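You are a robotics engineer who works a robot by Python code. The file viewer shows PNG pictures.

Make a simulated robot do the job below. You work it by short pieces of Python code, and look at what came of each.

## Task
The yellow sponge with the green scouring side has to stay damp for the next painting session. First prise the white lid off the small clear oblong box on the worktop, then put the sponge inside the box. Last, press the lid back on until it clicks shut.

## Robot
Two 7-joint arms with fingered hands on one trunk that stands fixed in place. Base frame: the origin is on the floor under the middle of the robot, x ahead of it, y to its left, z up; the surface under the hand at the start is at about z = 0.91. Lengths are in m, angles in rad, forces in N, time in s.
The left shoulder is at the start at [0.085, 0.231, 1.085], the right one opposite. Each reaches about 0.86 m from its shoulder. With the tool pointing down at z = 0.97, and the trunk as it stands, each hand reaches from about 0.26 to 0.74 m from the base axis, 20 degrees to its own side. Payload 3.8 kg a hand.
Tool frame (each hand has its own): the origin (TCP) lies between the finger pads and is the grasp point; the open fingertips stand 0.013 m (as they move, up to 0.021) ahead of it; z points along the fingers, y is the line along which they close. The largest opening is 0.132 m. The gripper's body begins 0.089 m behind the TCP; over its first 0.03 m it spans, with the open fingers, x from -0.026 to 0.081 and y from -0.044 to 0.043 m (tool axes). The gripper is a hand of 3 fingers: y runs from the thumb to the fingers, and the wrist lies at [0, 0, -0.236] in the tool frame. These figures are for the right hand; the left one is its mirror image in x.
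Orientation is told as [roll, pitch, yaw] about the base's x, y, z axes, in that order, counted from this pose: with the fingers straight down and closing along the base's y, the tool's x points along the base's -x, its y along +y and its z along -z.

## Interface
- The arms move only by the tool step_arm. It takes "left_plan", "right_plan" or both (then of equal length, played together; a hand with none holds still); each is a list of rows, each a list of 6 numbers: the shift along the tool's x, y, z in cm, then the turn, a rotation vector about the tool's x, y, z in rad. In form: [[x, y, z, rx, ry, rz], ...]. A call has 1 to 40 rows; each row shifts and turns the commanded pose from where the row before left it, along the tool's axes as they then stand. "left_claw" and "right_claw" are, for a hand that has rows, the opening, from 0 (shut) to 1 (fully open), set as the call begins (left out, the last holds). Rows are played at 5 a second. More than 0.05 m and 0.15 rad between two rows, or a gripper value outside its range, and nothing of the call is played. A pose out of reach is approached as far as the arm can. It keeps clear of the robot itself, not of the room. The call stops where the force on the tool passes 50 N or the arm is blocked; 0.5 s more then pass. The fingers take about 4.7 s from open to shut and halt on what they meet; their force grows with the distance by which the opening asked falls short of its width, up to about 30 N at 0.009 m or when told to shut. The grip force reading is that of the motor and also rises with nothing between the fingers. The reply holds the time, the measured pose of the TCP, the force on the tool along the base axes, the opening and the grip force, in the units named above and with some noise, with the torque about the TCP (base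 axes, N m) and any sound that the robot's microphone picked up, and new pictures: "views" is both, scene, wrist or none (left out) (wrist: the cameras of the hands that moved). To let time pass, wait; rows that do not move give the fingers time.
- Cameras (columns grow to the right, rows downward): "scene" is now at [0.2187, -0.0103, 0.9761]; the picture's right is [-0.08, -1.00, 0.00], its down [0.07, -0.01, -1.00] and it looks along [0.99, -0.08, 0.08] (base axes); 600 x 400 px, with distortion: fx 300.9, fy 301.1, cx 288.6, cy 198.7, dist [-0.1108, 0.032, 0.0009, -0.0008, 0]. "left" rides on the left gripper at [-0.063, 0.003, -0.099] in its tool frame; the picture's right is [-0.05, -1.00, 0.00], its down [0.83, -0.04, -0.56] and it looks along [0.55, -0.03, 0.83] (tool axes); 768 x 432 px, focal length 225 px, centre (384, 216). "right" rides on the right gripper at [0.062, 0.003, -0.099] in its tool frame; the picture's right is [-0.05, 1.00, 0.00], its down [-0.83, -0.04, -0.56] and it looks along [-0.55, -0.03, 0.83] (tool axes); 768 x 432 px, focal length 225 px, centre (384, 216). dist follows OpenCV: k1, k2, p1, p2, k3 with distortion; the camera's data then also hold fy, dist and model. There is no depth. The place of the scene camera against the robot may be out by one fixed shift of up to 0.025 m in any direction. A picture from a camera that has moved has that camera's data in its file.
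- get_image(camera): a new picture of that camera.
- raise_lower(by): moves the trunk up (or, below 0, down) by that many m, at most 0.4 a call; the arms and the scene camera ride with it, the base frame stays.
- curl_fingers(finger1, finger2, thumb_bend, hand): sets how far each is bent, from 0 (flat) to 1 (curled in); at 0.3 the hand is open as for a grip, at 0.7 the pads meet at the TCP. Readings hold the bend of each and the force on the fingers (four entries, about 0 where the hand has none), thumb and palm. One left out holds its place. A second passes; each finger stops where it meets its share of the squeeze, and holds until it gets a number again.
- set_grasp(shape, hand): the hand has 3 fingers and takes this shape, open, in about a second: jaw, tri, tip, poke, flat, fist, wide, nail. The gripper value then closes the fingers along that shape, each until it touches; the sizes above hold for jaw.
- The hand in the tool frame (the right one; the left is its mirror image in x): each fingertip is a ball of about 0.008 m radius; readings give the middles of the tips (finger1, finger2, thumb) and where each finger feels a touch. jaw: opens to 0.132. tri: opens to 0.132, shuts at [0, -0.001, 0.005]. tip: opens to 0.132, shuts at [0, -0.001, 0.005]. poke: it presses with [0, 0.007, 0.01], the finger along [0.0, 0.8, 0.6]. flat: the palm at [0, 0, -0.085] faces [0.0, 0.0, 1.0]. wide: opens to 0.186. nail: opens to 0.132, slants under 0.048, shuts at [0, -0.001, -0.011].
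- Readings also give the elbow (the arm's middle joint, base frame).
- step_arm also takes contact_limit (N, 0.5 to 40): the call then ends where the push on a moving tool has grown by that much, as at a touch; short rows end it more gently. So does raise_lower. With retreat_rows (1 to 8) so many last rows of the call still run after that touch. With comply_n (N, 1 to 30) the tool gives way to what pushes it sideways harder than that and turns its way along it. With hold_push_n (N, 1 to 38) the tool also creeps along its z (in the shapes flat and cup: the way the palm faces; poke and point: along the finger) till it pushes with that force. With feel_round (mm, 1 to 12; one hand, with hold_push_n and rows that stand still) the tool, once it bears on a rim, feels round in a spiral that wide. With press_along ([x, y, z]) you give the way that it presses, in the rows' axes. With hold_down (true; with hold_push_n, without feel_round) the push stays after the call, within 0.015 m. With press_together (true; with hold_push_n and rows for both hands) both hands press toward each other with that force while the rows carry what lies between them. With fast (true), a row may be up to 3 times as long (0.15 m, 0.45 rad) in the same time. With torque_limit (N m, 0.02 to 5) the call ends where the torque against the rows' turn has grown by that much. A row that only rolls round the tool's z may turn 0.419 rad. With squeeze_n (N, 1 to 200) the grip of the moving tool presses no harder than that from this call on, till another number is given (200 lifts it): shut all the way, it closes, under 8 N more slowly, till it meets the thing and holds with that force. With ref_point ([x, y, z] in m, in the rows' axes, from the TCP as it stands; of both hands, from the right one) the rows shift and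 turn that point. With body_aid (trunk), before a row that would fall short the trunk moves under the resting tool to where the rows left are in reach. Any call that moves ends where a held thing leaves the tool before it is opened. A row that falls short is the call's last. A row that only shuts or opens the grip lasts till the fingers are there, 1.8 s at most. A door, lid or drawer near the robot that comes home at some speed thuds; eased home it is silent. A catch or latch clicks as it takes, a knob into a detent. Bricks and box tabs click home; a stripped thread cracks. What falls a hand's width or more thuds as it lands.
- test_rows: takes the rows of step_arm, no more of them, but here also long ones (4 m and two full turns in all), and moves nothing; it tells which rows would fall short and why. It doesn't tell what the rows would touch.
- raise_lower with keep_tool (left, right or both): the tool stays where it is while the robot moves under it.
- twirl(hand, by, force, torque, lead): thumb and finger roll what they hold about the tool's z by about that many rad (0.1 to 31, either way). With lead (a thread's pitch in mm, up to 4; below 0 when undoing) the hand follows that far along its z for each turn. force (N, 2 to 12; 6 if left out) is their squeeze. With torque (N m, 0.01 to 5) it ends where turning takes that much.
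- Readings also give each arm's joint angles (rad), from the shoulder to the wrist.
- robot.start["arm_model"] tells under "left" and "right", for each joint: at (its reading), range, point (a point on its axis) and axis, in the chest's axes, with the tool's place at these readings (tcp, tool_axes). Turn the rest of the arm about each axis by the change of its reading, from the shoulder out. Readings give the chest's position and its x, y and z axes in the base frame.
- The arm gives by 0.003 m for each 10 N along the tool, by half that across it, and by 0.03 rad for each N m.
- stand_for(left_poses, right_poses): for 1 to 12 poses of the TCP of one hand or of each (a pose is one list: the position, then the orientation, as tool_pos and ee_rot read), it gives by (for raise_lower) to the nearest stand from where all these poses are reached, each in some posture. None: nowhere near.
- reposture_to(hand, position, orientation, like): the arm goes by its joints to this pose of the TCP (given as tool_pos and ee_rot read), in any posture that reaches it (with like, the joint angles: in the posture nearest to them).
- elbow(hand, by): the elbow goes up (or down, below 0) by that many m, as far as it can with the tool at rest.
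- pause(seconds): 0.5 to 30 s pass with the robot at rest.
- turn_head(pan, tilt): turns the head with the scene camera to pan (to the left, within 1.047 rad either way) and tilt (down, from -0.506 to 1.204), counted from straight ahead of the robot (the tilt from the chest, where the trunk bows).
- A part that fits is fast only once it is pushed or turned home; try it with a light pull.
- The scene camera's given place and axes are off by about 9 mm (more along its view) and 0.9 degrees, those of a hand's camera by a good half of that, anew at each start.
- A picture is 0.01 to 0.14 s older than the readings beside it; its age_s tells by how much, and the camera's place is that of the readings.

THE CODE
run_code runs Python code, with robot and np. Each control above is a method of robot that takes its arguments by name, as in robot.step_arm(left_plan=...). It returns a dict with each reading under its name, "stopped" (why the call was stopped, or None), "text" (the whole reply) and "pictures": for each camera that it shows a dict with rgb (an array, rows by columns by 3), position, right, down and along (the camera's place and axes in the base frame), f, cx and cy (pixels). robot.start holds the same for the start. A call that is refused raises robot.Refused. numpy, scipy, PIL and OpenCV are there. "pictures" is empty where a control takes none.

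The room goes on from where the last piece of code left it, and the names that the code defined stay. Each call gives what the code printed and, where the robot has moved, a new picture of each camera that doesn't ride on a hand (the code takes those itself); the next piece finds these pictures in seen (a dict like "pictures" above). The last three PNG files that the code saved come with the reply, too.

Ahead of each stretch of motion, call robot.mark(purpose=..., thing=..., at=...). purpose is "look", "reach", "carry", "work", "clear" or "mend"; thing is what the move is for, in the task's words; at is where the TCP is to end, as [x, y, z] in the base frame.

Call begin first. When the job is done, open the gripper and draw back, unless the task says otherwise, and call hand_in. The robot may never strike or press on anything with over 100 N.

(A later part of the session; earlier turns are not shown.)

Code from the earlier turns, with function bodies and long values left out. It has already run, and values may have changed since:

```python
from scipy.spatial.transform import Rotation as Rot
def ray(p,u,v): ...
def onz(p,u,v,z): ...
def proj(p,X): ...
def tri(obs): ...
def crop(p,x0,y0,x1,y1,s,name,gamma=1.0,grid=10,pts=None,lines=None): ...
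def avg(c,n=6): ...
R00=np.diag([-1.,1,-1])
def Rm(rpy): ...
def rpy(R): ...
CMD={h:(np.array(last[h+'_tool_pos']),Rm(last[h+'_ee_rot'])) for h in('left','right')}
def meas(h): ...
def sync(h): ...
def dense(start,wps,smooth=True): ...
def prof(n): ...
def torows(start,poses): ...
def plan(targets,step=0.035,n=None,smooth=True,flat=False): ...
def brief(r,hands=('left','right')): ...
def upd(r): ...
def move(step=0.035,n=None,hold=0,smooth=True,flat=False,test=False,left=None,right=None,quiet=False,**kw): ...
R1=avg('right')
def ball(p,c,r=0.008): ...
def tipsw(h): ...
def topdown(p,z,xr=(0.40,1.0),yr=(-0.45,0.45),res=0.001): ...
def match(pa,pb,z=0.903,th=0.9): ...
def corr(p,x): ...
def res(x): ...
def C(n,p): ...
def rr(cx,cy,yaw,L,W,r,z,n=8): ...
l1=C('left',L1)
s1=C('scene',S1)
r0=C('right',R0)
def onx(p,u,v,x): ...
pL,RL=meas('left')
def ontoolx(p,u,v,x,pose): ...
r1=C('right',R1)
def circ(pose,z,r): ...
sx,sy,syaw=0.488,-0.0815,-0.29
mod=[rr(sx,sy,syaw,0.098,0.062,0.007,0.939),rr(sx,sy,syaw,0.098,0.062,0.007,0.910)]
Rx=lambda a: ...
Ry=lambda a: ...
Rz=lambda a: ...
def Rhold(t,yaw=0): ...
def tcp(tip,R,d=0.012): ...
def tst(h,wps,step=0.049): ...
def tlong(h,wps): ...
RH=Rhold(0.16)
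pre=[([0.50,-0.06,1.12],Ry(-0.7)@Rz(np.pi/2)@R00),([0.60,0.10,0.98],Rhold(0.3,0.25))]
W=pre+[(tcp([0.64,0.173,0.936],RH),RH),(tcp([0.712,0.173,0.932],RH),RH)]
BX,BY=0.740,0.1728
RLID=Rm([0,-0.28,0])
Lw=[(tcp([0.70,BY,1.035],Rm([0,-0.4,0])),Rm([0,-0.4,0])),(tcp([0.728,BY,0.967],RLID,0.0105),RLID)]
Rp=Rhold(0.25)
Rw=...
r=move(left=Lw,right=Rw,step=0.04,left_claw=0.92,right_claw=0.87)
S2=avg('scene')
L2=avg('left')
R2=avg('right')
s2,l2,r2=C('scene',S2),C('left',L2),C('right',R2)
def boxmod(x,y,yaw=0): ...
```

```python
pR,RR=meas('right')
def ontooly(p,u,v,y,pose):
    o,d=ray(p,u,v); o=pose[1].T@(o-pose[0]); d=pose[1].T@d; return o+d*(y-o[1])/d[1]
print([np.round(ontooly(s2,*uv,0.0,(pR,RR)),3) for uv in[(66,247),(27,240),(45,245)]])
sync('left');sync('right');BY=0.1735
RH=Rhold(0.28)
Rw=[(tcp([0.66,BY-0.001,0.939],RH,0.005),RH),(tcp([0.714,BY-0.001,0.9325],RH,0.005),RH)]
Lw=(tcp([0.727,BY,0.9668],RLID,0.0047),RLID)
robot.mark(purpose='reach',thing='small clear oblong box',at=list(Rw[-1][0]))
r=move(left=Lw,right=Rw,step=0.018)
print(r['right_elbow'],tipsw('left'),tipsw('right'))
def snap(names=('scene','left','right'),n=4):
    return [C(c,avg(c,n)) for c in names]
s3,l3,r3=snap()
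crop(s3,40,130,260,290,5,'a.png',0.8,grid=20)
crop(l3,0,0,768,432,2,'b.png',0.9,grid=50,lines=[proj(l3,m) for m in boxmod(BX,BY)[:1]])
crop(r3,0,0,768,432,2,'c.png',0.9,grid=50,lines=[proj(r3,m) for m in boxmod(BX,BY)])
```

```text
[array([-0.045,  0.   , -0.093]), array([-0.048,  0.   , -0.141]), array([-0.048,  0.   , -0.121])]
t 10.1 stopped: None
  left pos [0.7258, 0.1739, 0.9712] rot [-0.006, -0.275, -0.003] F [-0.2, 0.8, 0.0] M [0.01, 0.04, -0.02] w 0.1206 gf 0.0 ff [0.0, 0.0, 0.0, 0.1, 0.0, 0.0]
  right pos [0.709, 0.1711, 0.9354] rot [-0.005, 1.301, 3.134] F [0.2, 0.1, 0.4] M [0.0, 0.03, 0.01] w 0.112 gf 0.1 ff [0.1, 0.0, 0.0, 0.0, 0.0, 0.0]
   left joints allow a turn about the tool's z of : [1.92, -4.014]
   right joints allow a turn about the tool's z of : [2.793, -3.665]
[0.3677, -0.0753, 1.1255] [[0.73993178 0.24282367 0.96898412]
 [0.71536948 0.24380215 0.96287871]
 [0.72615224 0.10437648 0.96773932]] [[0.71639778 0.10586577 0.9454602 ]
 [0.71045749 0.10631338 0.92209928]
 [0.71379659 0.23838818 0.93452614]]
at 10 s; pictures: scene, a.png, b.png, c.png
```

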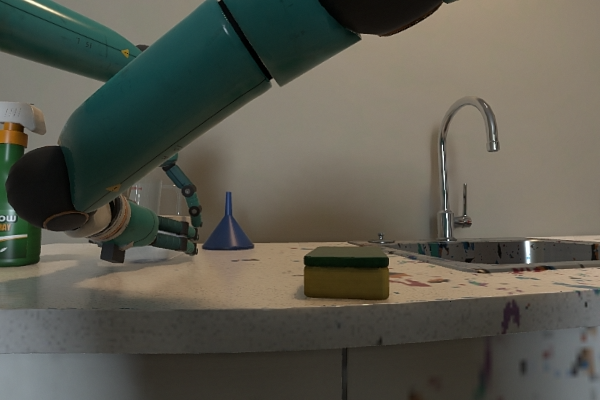

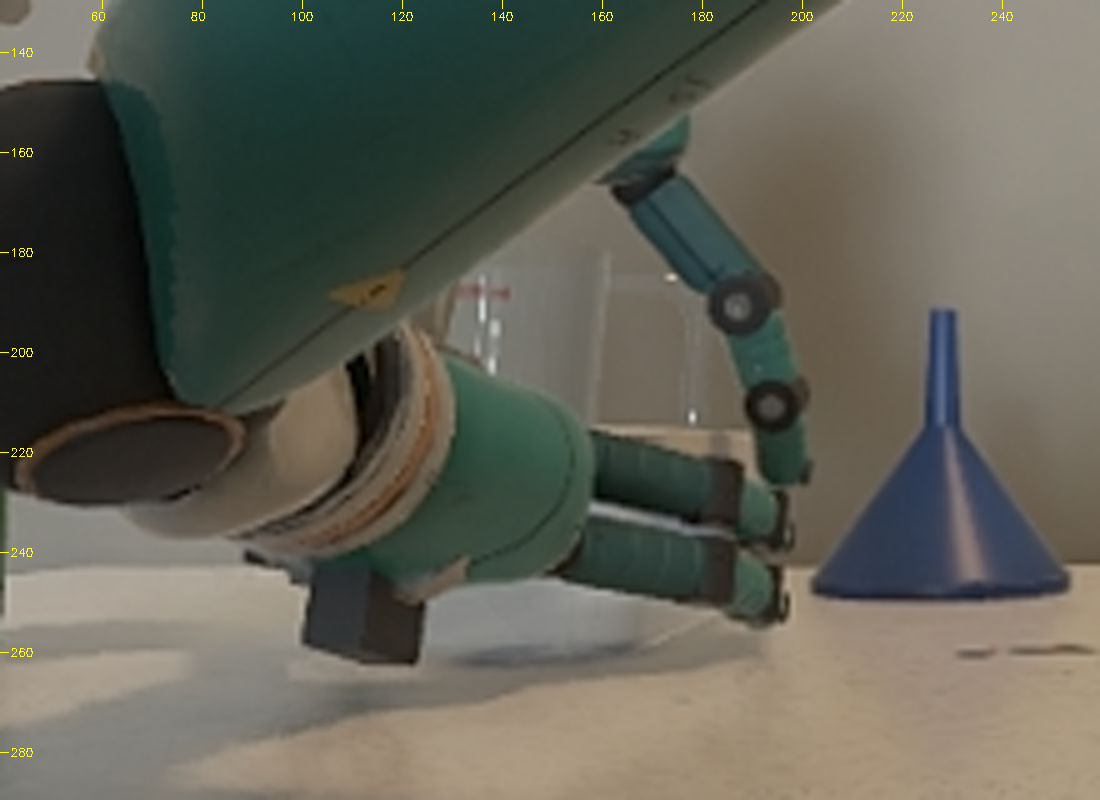

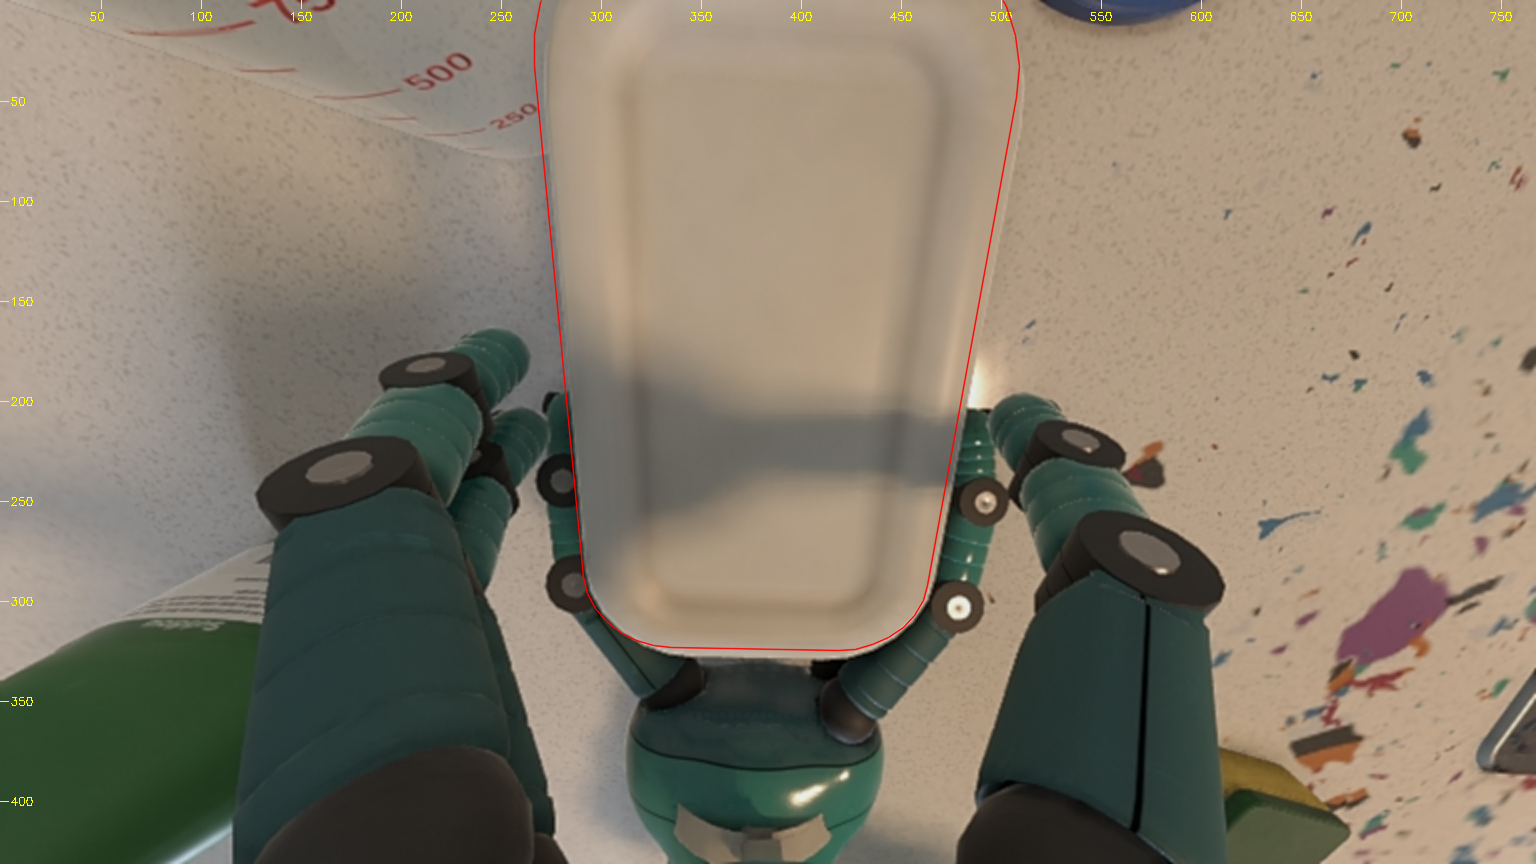

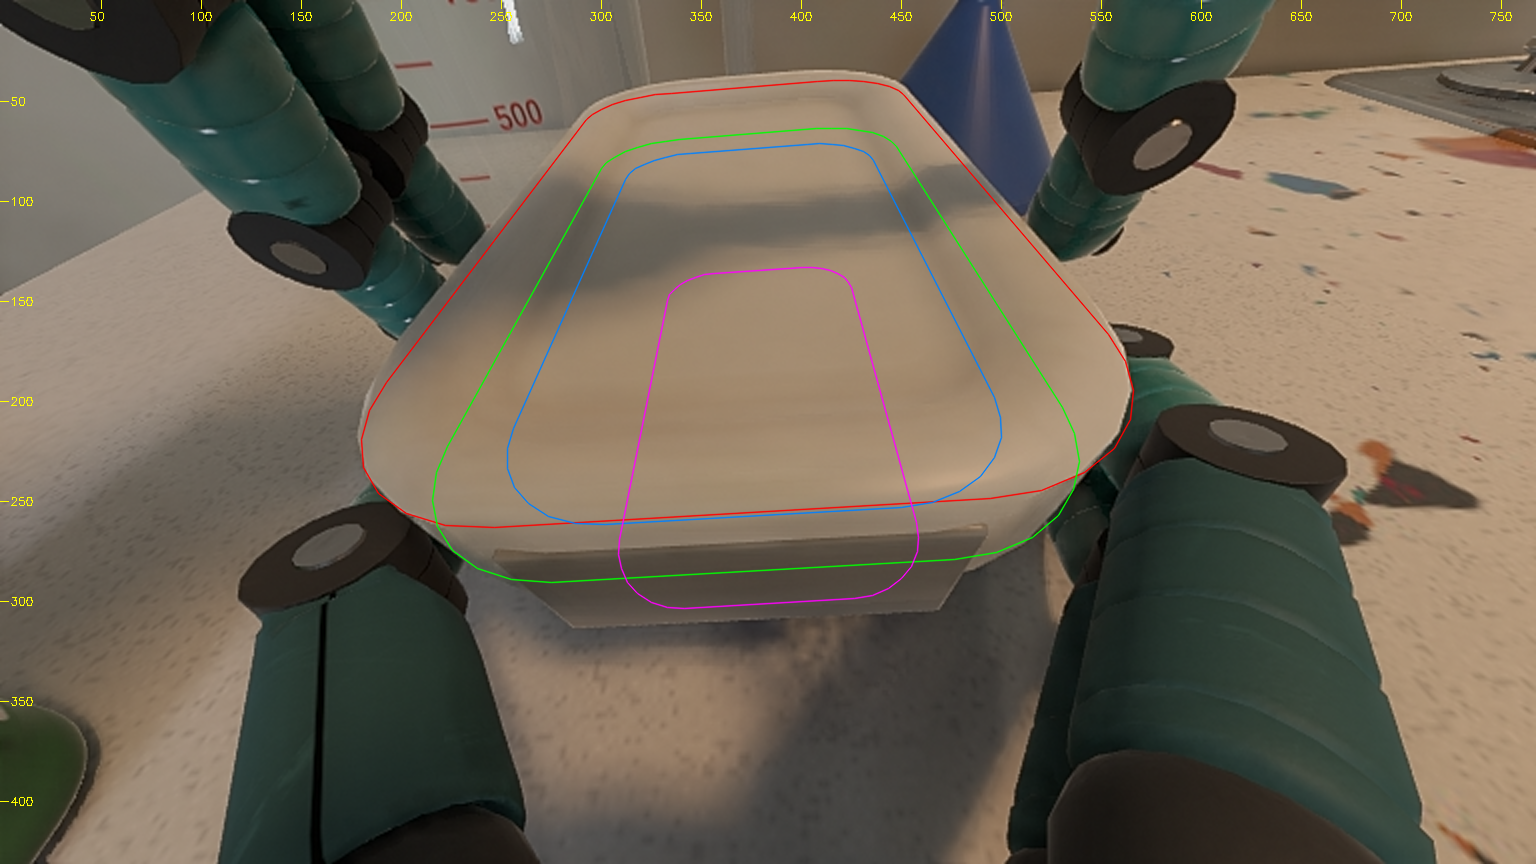

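```python
sync('left');sync('right')
Rt=(CMD['right'][0]+[-0.001,0.0008,-0.002],CMD['right'][1])
robot.mark(purpose='reach',thing='small clear oblong box and its white lid',at=list(Rt[0]))
r=move(left=CMD['left'],right=Rt,n=2,hold=7,left_claw=0.0,right_claw=0.0,squeeze_n=25)
print(r['text'])
s4,l4,r4=snap()
crop(s4,40,130,260,290,5,'a.png',0.8,grid=20)
crop(l4,0,0,768,432,2,'b.png',0.9,grid=50,lines=[proj(l4,m) for m in boxmod(BX,BY)[:1]])
crop(r4,0,0,768,432,2,'c.png',0.9,grid=50,lines=[proj(r4,m) for m in boxmod(BX,BY)[:2]])
```

```text
t 12.4 stopped: None
  left pos [0.7258, 0.1739, 0.9713] rot [-0.006, -0.275, -0.003] F [0.0, 1.4, 0.0] M [0.02, -0.01, -0.02] w 0.0891 gf 24.6 ff [12.9, 13.1, 0.1, 0.0, 24.8, 0.1]
  right pos [0.7078, 0.1719, 0.9324] rot [-0.007, 1.301, 3.131] F [-0.4, -1.2, 0.0] M [0.02, 0.0, 0.01] w 0.0708 gf 25.7 ff [6.5, 5.8, 0.1, 0.0, 10.8, 0.0]
   left_mean force : [0.08, 0.54, 0.11]
   left_touch : [[-0.0118, 0.047, 0.0051], [0.0119, 0.0475, 0.0053], [-0.0001, -0.0495, 0.0004]]
   right_mean force : [0.18, -0.62, 0.12]
   right_touch : [[0.0127, 0.0394, 0.0051], [-0.0113, 0.0374, 0.0051], [0.0, -0.0386, 0.0033]]
   left joints allow a turn about the tool's z of : [1.92, -4.014]
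   right joints allow a turn about the tool's z of : [2.793, -3.665]
clock: 12.4
left_tool_pos: [0.7258, 0.1739, 0.9713]
left_ee_rot: [-0.006, -0.275, -0.003]
left_contact_force: [0.0, 1.4, 0.0]
left_mean force: [0.08, 0.54, 0.11]
left_moment: [0.02, -0.01, -0.02]
left_gripper_width: 0.0891
left_finger_force: 24.6
left_shape: jaw
left_bend: [0.43, 0.43, 0.43]
left_finger forces: [12.9, 13.1, 0.1, 0.0, 24.8, 0.1]
left_fingertips: [[-0.0122, 0.052, 0.005], [0.0121, 0.0524, 0.0053], [-0.0005, -0.0558, 0.0035]]
left_touch: [[-0.0118, 0.047, 0.0051], [0.0119, 0.0475, 0.0053], [-0.0001, -0.0495, 0.0004]]
left_joint angles: [2.239, 0.806, -1.51, 0.866, -1.44, 1.435, -1.026]
left_elbow: [0.3941, 0.3035, 1.1611]
right_tool_pos: [0.7078, 0.1719, 0.9324]
right_ee_rot: [-0.007, 1.301, 3.131]
right_contact_force: [-0.4, -1.2, 0.0]
right_mean force: [0.18, -0.62, 0.12]
right_moment: [0.02, 0.0, 0.01]
right_gripper_width: 0.0708
right_finger_force: 25.7
right_shape: jaw
right_bend: [0.48, 0.49, 0.49]
right_finger forces: [6.5, 5.8, 0.1, 0.0, 10.8, 0.0]
right_fingertips: [[0.0119, 0.0453, 0.0049], [-0.0124, 0.043, 0.005], [-0.0002, -0.0442, 0.0045]]
right_touch: [[0.0127, 0.0394, 0.0051], [-0.0113, 0.0374, 0.0051], [0.0, -0.0386, 0.0033]]
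right_joint angles: [2.36, 0.056, -2.025, 1.021, -2.403, 1.14, 0.443]
right_elbow: [0.3683, -0.0741, 1.1218]
left joints allow a turn about the tool's z of: [1.92, -4.014]
right joints allow a turn about the tool's z of: [2.793, -3.665]
trunk travel left (down, up): [-0.366, 0.115]
chest position: [0.0435, 0.0015, 1.0663]
chest axes: [[0.8861, 0.0, -0.4635], [0.0, 1.0, 0.0], [0.4635, 0.0, 0.8861]]
head pan, tilt: [-0.082, -0.075]
at 12 s; pictures: scene, a.png, b.png, c.png
```

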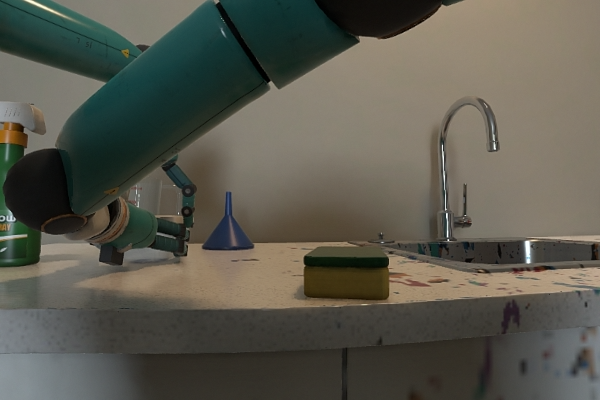

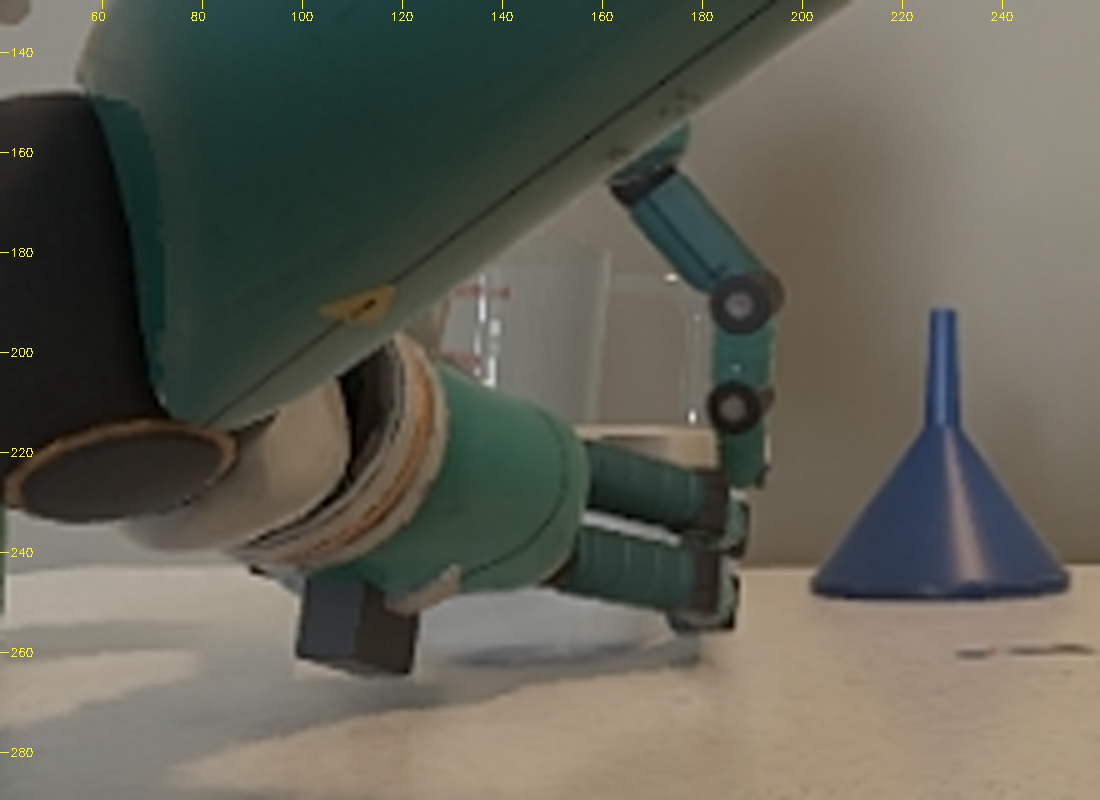

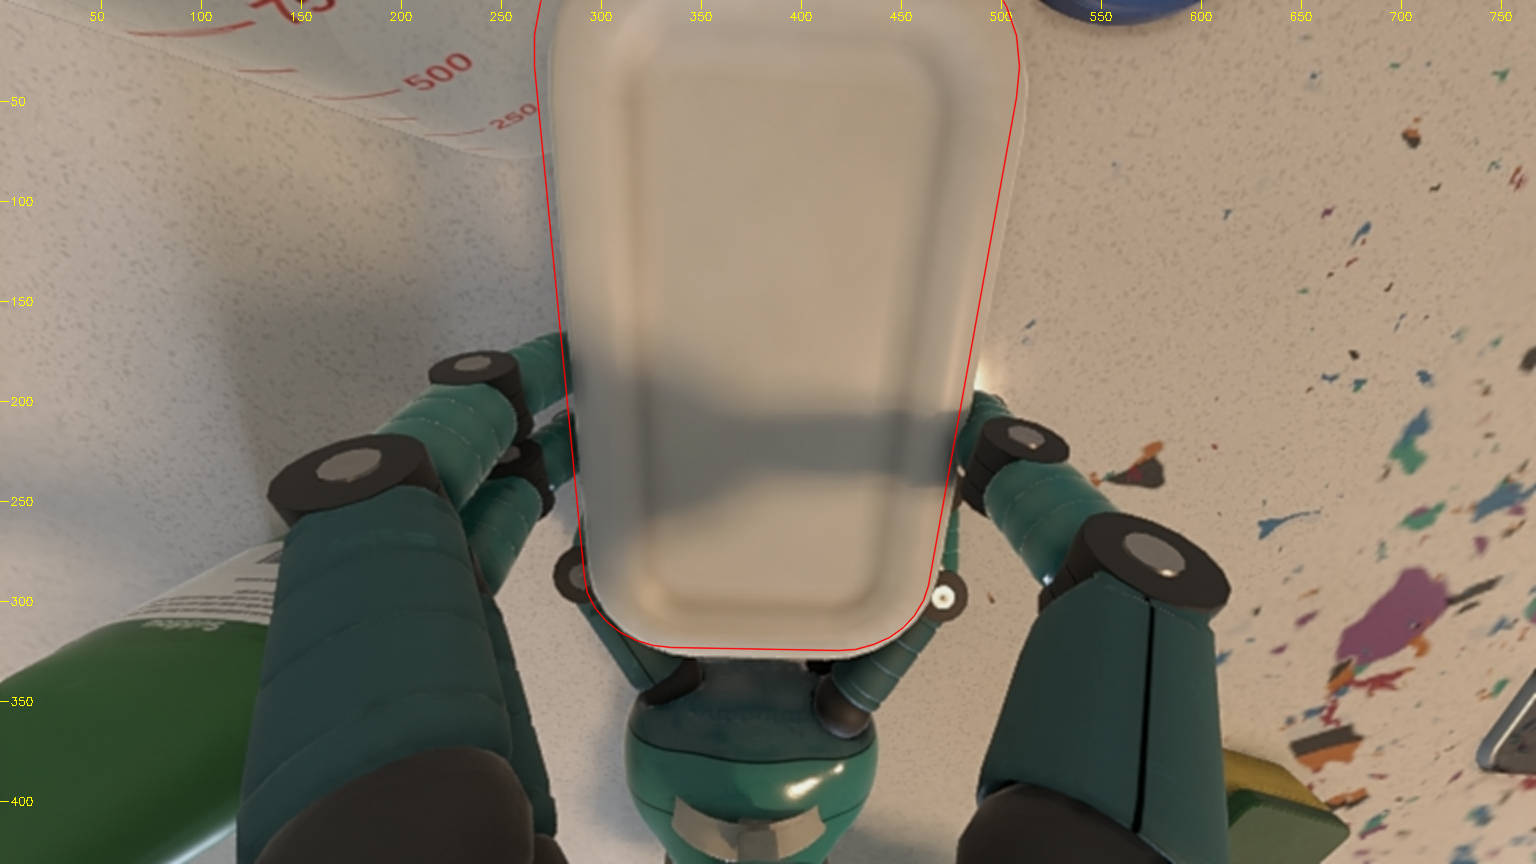

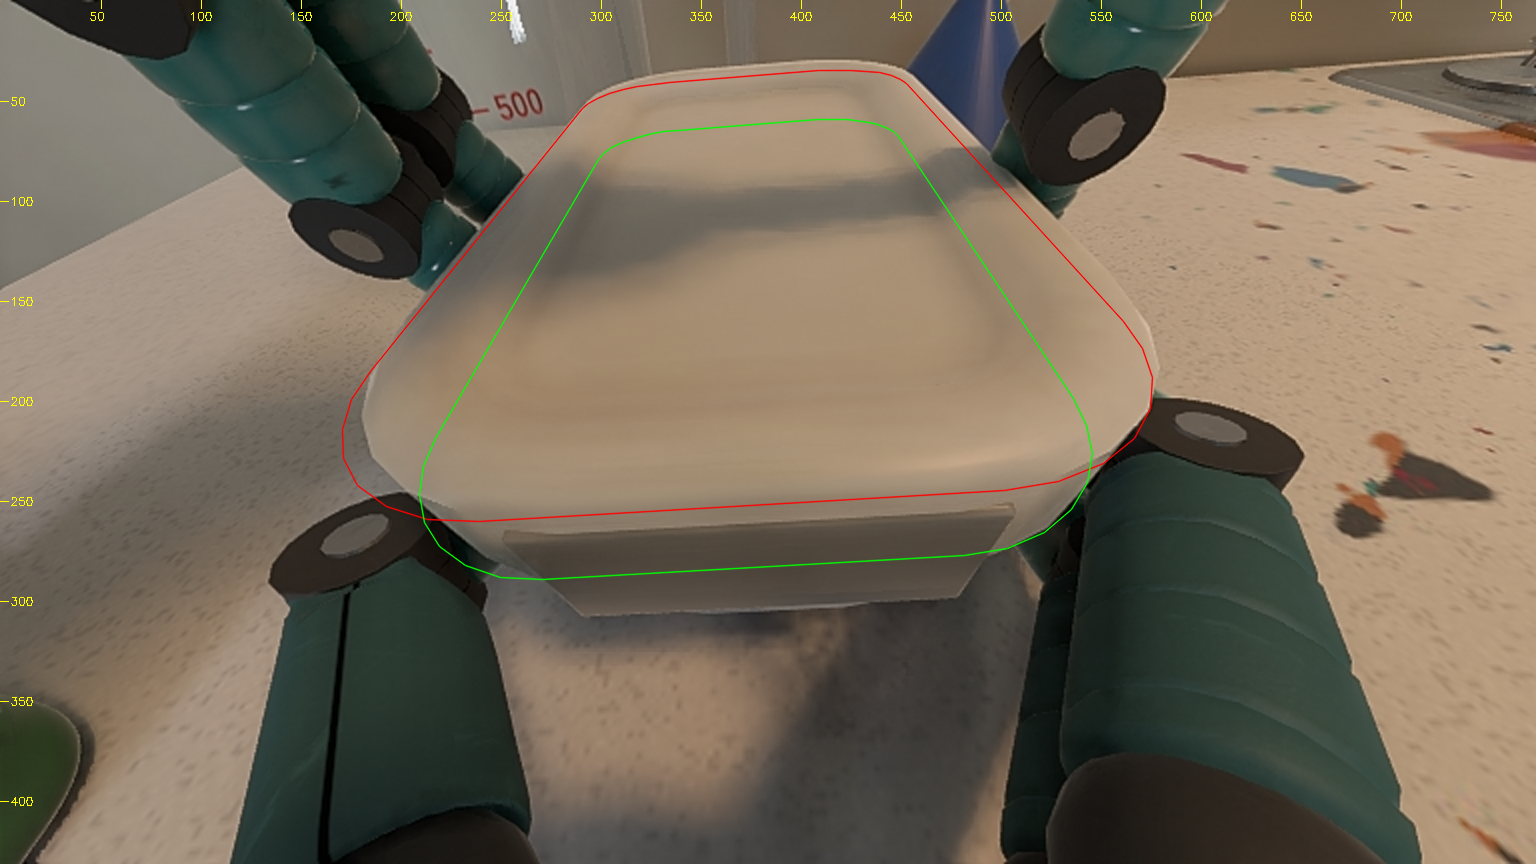

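```python
sync('left');sync('right')
GL=meas('left');GR=meas('right')   # poses with the lid seated
BC=np.array([0.740,0.1728,0.909])
p0,R0l=GL
Lw=(p0+[0,0,0.008],Ry(0.05)@R0l)
move(left=Lw,n=8,flat=True,test=True)
robot.mark(purpose='work',thing='white lid',at=list(p0+[0,0,0.02]))
r=move(left=Lw,n=8,flat=True)
print(r['left_fingertips'],r['right_fingertips'],r['left_joint angles'])
s5,l5,r5=snap()
crop(s5,40,130,260,290,5,'a.png',0.8,grid=20)
crop(r5,0,0,768,432,2,'c.png',0.9,grid=50,lines=[proj(r5,m) for m in boxmod(BX,BY)[:2]])
```

```text
8 rows: every row is in reach
left fingertips at the last pose, as now bent (base frame): [[0.738, 0.225, 0.977], [0.715, 0.225, 0.972], [0.727, 0.117, 0.976]]
t 14.3 stopped: None
  left pos [0.7252, 0.1733, 0.9787] rot [-0.004, -0.228, -0.001] F [0.1, 0.6, -0.6] M [0.03, -0.02, 0.01] w 0.0889 gf 24.6 ff [12.6, 12.7, 0.1, 0.0, 25.1, 0.1]
  right pos [0.7073, 0.1719, 0.9323] rot [-0.006, 1.3, 3.135] F [-0.3, 0.4, -0.9] M [0.01, -0.01, -0.02] w 0.0688 gf 24.2 ff [13.1, 12.3, 0.0, 0.0, 25.1, 0.0]
   left_touch : [[-0.0121, 0.047, 0.0047], [0.0106, 0.047, 0.0049], [-0.0004, -0.0503, 0.001]]
   right_touch : [[0.0119, 0.0402, 0.0052], [-0.0113, 0.0387, 0.0049], [0.0004, -0.037, 0.0037]]
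   left joints allow a turn about the tool's z of : [1.92, -4.189]
   heard : pop
[[-0.0122, 0.052, 0.005], [0.0121, 0.0524, 0.0053], [-0.0005, -0.0558, 0.0035]] [[0.0119, 0.0453, 0.0049], [-0.0124, 0.043, 0.005], [-0.0004, -0.0435, 0.0043]] [2.253, 0.742, -1.504, 0.723, -1.414, 1.504, -1.101]
at 14 s; pictures: scene, a.png, c.png
```

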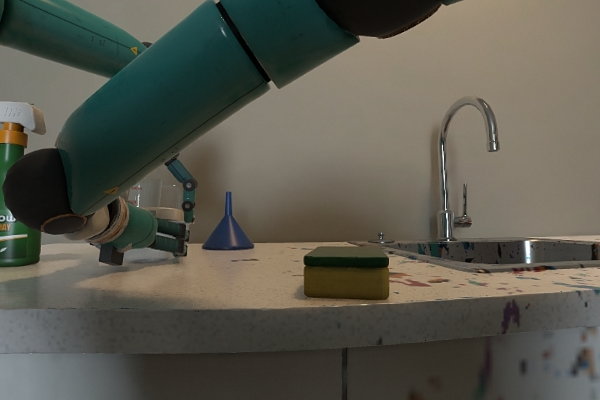

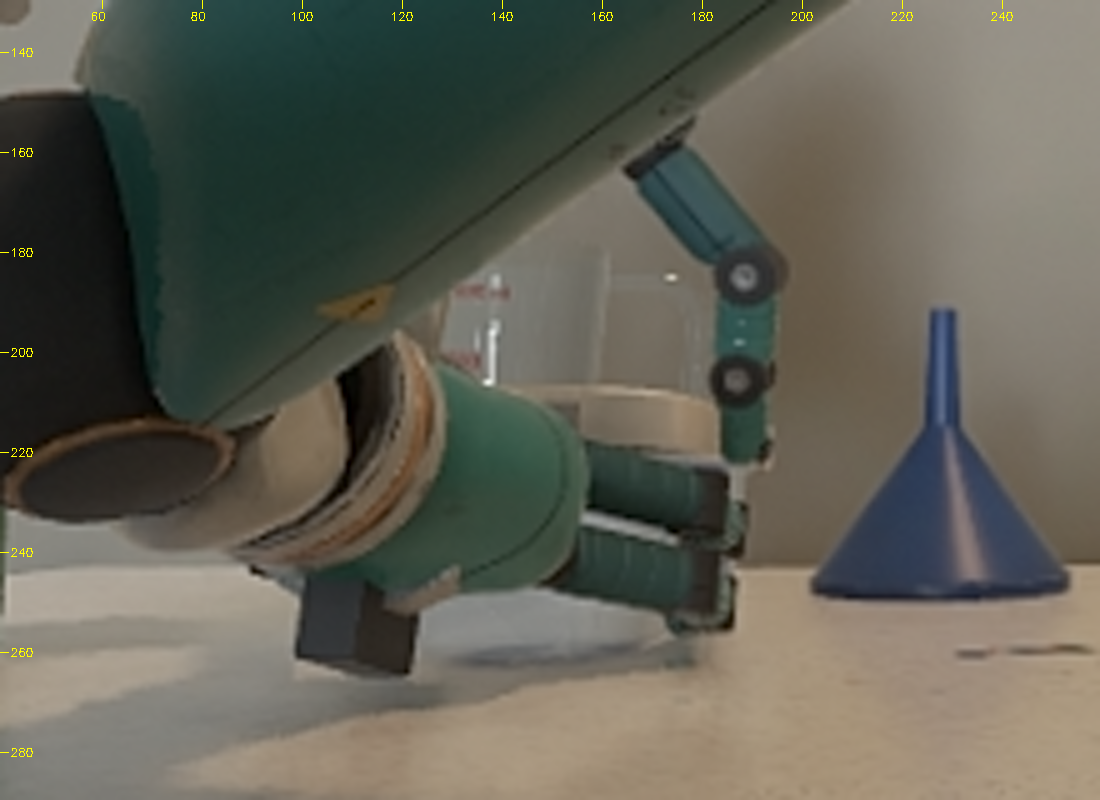

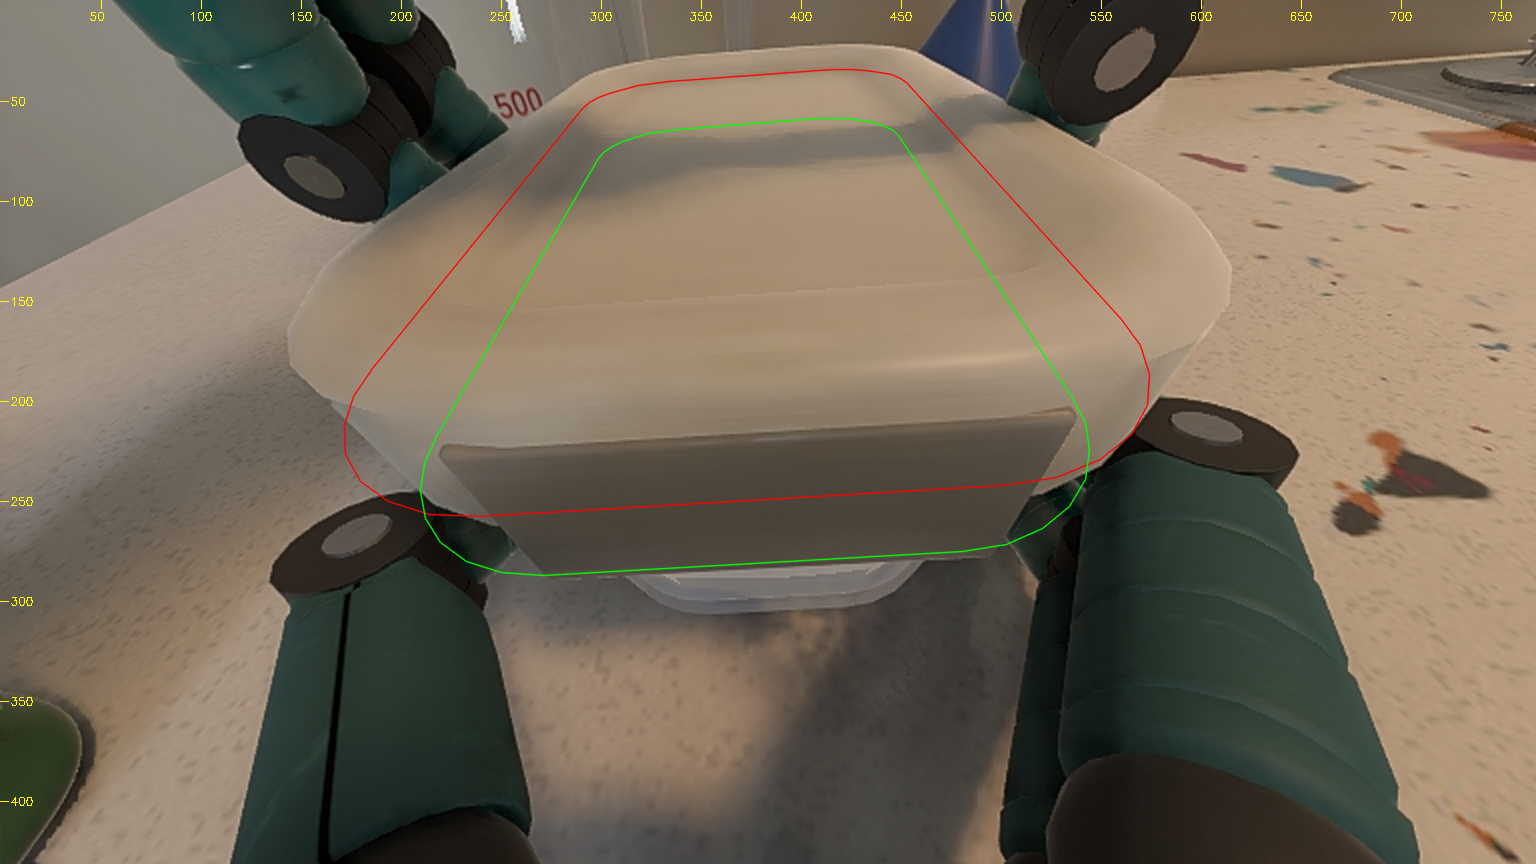

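```python
Lw=[(p0+[0,0,0.026],Ry(0.02)@R0l),(p0+[0,0,0.062],R0l)]
move(left=Lw,step=0.018,test=True)
robot.mark(purpose='carry',thing='white lid',at=list(Lw[-1][0]))
r=move(left=Lw,step=0.018)
s6,l6,r6=snap()
crop(s6,40,130,260,290,5,'a.png',0.8,grid=20)
crop(l6,0,0,768,432,2,'b.png',0.9,grid=50)
crop(r6,0,0,768,432,2,'c.png',0.9,grid=50)
```

```text
6 rows: every row is in reach
left fingertips at the last pose, as now bent (base frame): [[0.739, 0.225, 1.032], [0.716, 0.225, 1.026], [0.727, 0.117, 1.03]]
t 16.0 stopped: None
  left pos [0.7258, 0.1725, 1.0344] rot [0.003, -0.273, -0.001] F [-0.3, -1.0, -0.5] M [0.01, 0.02, -0.04] w 0.0889 gf 24.8 ff [12.5, 12.7, 0.1, 0.0, 25.2, 0.0]
  right pos [0.7074, 0.1719, 0.9325] rot [-0.006, 1.3, 3.135] F [0.4, 0.2, 0.0] M [0.0, 0.03, 0.03] w 0.0688 gf 24.8 ff [13.0, 12.4, 0.0, 0.1, 25.3, 0.0]
   left_touch : [[-0.0113, 0.0472, 0.0049], [0.0117, 0.0469, 0.0051], [-0.0001, -0.0504, 0.001]]
   right_touch : [[0.0121, 0.0387, 0.0045], [-0.0111, 0.0381, 0.0056], [0.0, -0.0369, 0.0036]]
   left joints allow a turn about the tool's z of : [1.745, -4.189]
at 16 s; pictures: scene, a.png, b.png, c.png
```

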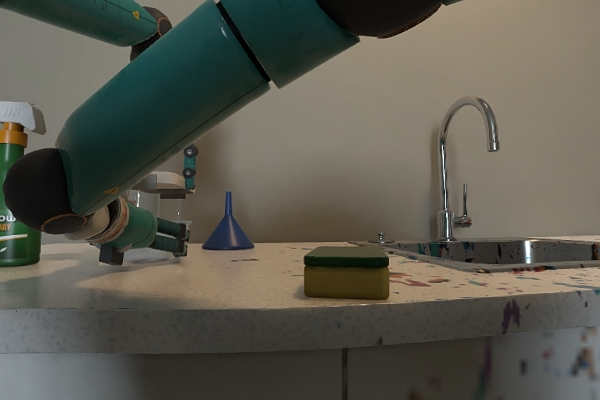

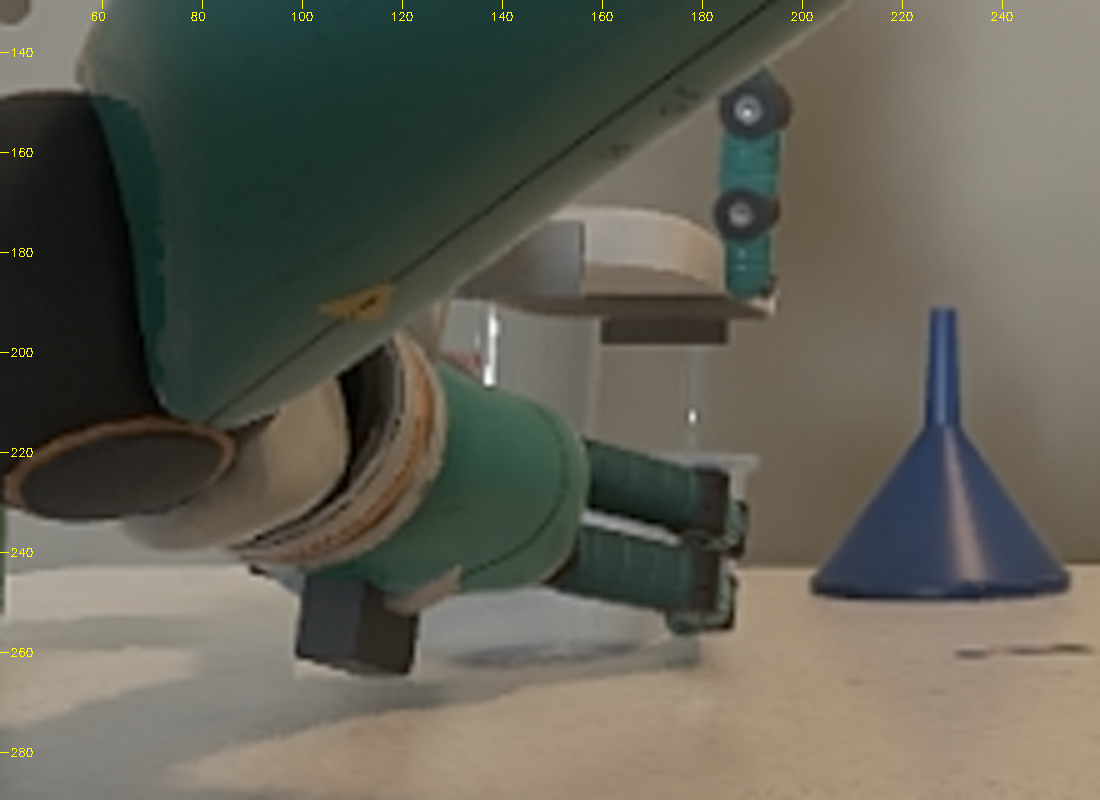

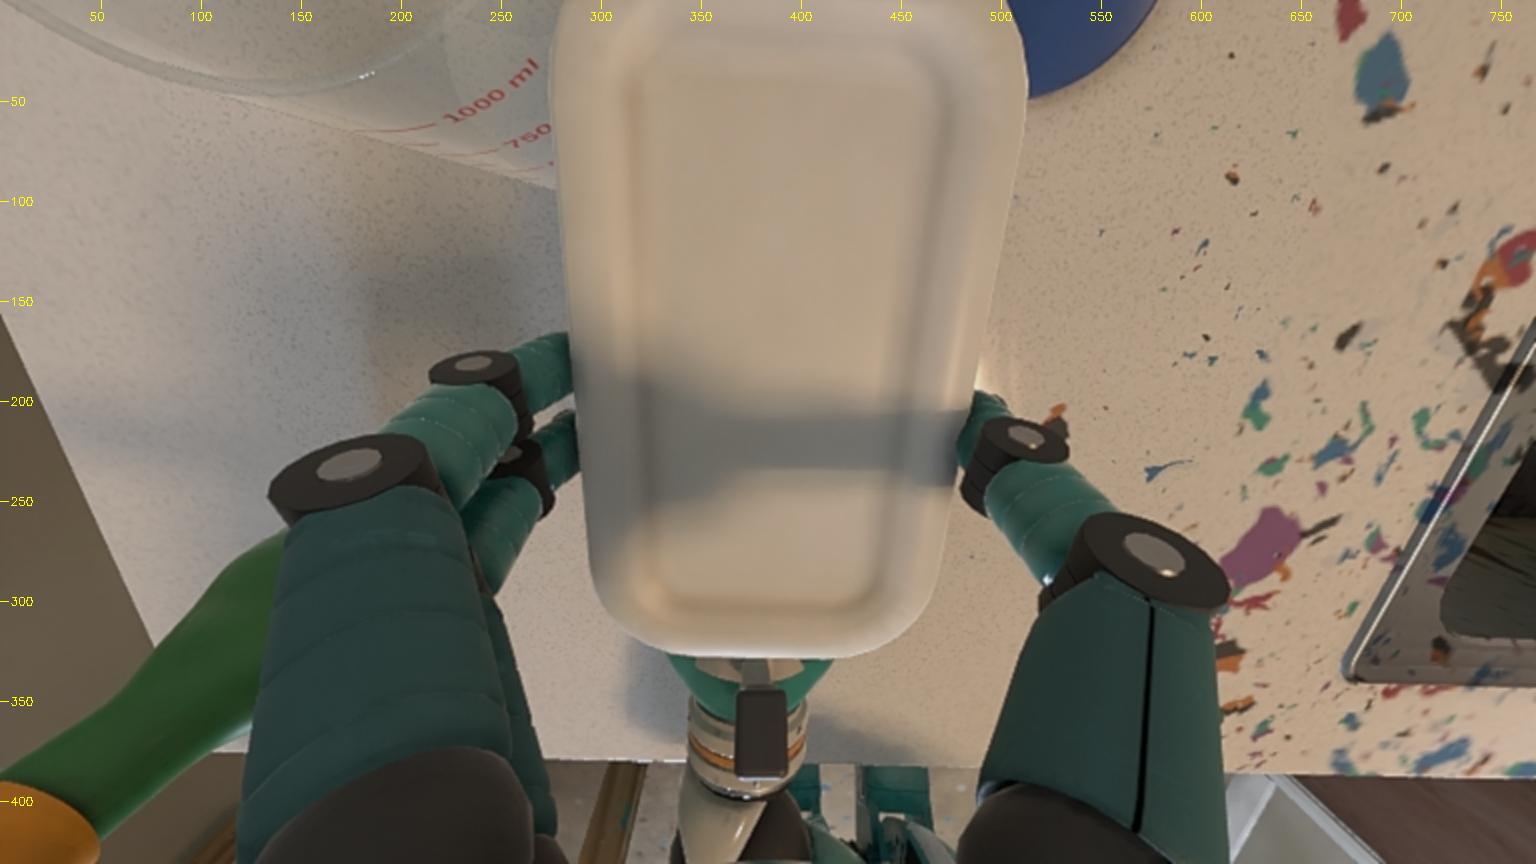

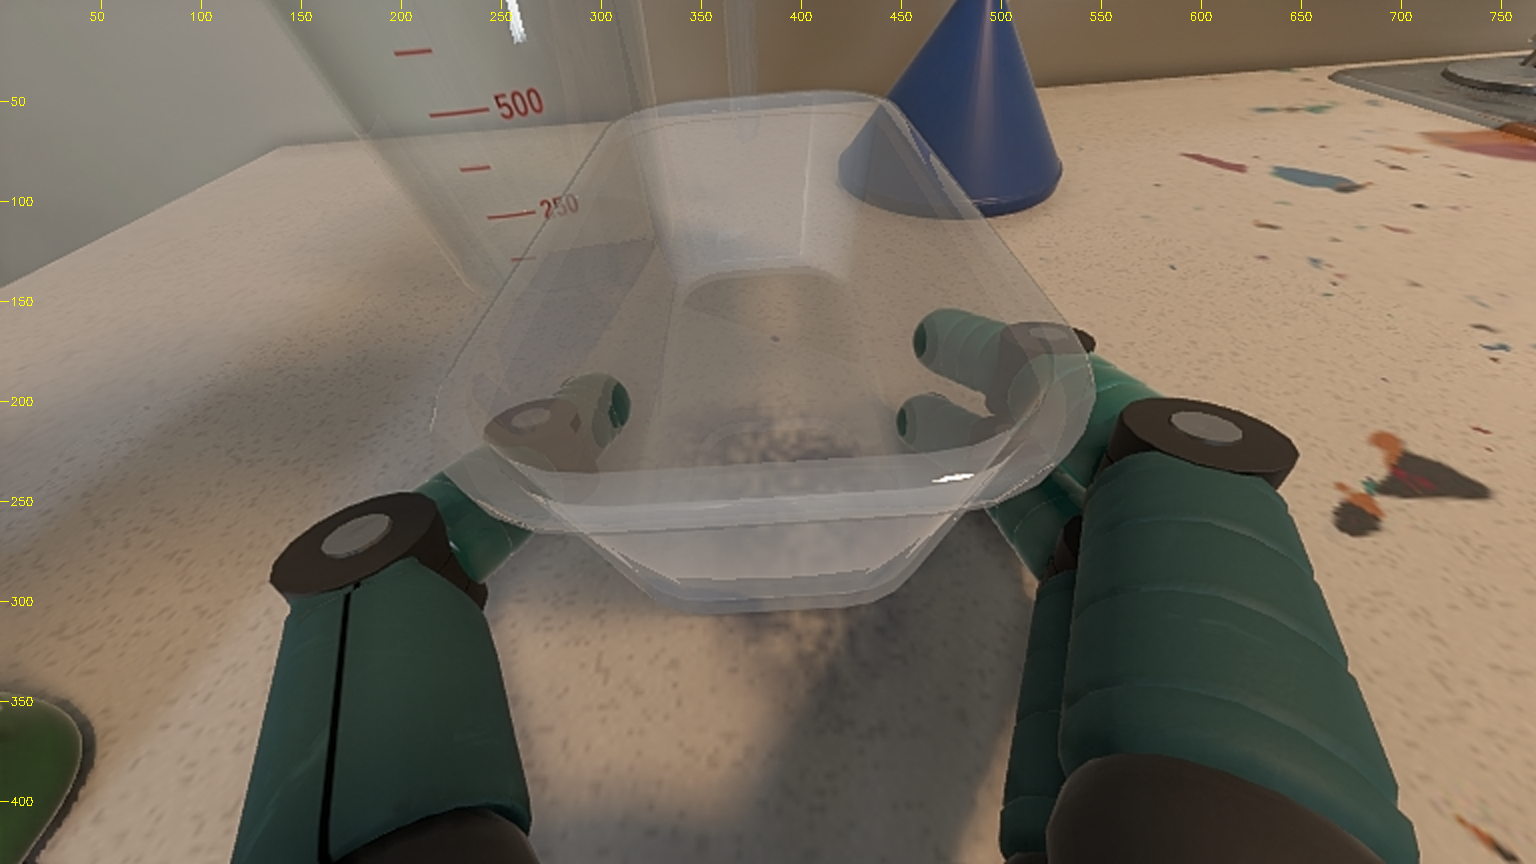

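```python
print(onx(s6,190,220.5,0.81))
for uv in [(400,45.3),(390,261),(300,265.5),(470,255),(250,142),(290,82),(500,113),(530,153),(455,60),(390,229.5),(390,54)]: print(uv,np.round(onz(r6,*uv,0.968),4))
print('floor centre',onz(r6,387.5,169.5,0.9105),'floor far',onz(r6,385,135,0.9105),'near',onz(r6,385,287,0.9105),'left',onz(r6,330,200,0.9105),'right',onz(r6,440,200,0.9105))
def rim(x,y,yaw=0): return [rr(x,y,yaw,0.162,0.092,0.022,0.968),rr(x,y,yaw,0.149,0.079,0.016,0.968),rr(x,y,yaw,0.138,0.068,0.012,0.912)]
crop(r6,190,20,580,330,4,'c.png',1.0,grid=50,lines=[proj(r6,m) for m in rim(0.740,0.1728)])
for c in [(0.74,0.173),(0.615,0.05),(0.625,0.06),(0.63,0.08)]:
  d=np.array([c[0]-BC[0],c[1]-BC[1],0]); pr,Rr=GR
  Rs=Rz(-0.31)@Rx(0.2)@Rz(-np.pi/2)@R00; Rb=Rx(0.2)@Rz(-np.pi/2)@R00
  print(c,end=' ');tlong('right',[(pr+d,Rr),(pr+d+[-0.02,0,0.07],Rhold(0.6)),([0.50,-0.06,1.02],Rz(-0.6)@Rb),([0.4865,-0.08,0.93],Rs),([0.4865,-0.08,1.0],Rs),([c[0],c[1],1.01],Rb),([c[0],c[1],0.935],Rb)])
print(Rb)
```

```text
[0.81       0.13385726 0.96880728]
(400, 45.3) [0.826  0.1539 0.968 ]
(390, 261) [0.6569 0.1696 0.968 ]
(300, 265.5) [0.6571 0.1892 0.968 ]
(470, 255) [0.6573 0.1524 0.968 ]
(250, 142) [0.71   0.2192 0.968 ]
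(290, 82) [0.7698 0.2184 0.968 ]
(500, 113) [0.7187 0.1236 0.968 ]
(530, 153) [0.6919 0.1241 0.968 ]
(455, 60) [0.7857 0.1251 0.968 ]
(390, 229.5) [0.6654 0.1692 0.968 ]
(390, 54) [0.8072 0.1619 0.968 ]
floor centre [0.76220091 0.16803357 0.9105    ] floor far [0.80893184 0.16809084 0.9105    ] near [0.67566262 0.17301717 0.9105    ] left [0.73510186 0.20596436 0.9105    ] right [0.72901083 0.13720463 0.9105    ]
(0.74, 0.173) right hand would fall short: row 6, 7 (row 6: the arm is stretched; short by 0.145 m and 0.122 rad; no clear posture reaches the last pose from here; with body_aid the robot looks for a place from which the rows are in reach)
(0.615, 0.05) every row is in reach
(0.625, 0.06) every row is in reach
(0.63, 0.08) right hand would fall short: row 6 (row 6: the arm is stretched; short by 0.004 m and 0.0 rad; another posture of the arm reaches the last pose; with body_aid the robot looks for a place from which the rows are in reach)
[[-2.22044605e-16  1.00000000e+00  0.00000000e+00]
 [ 9.80066578e-01  2.17618496e-16  1.98669331e-01]
 [ 1.98669331e-01  4.41134531e-17 -9.80066578e-01]]
at 16 s; pictures: scene, c.png
```

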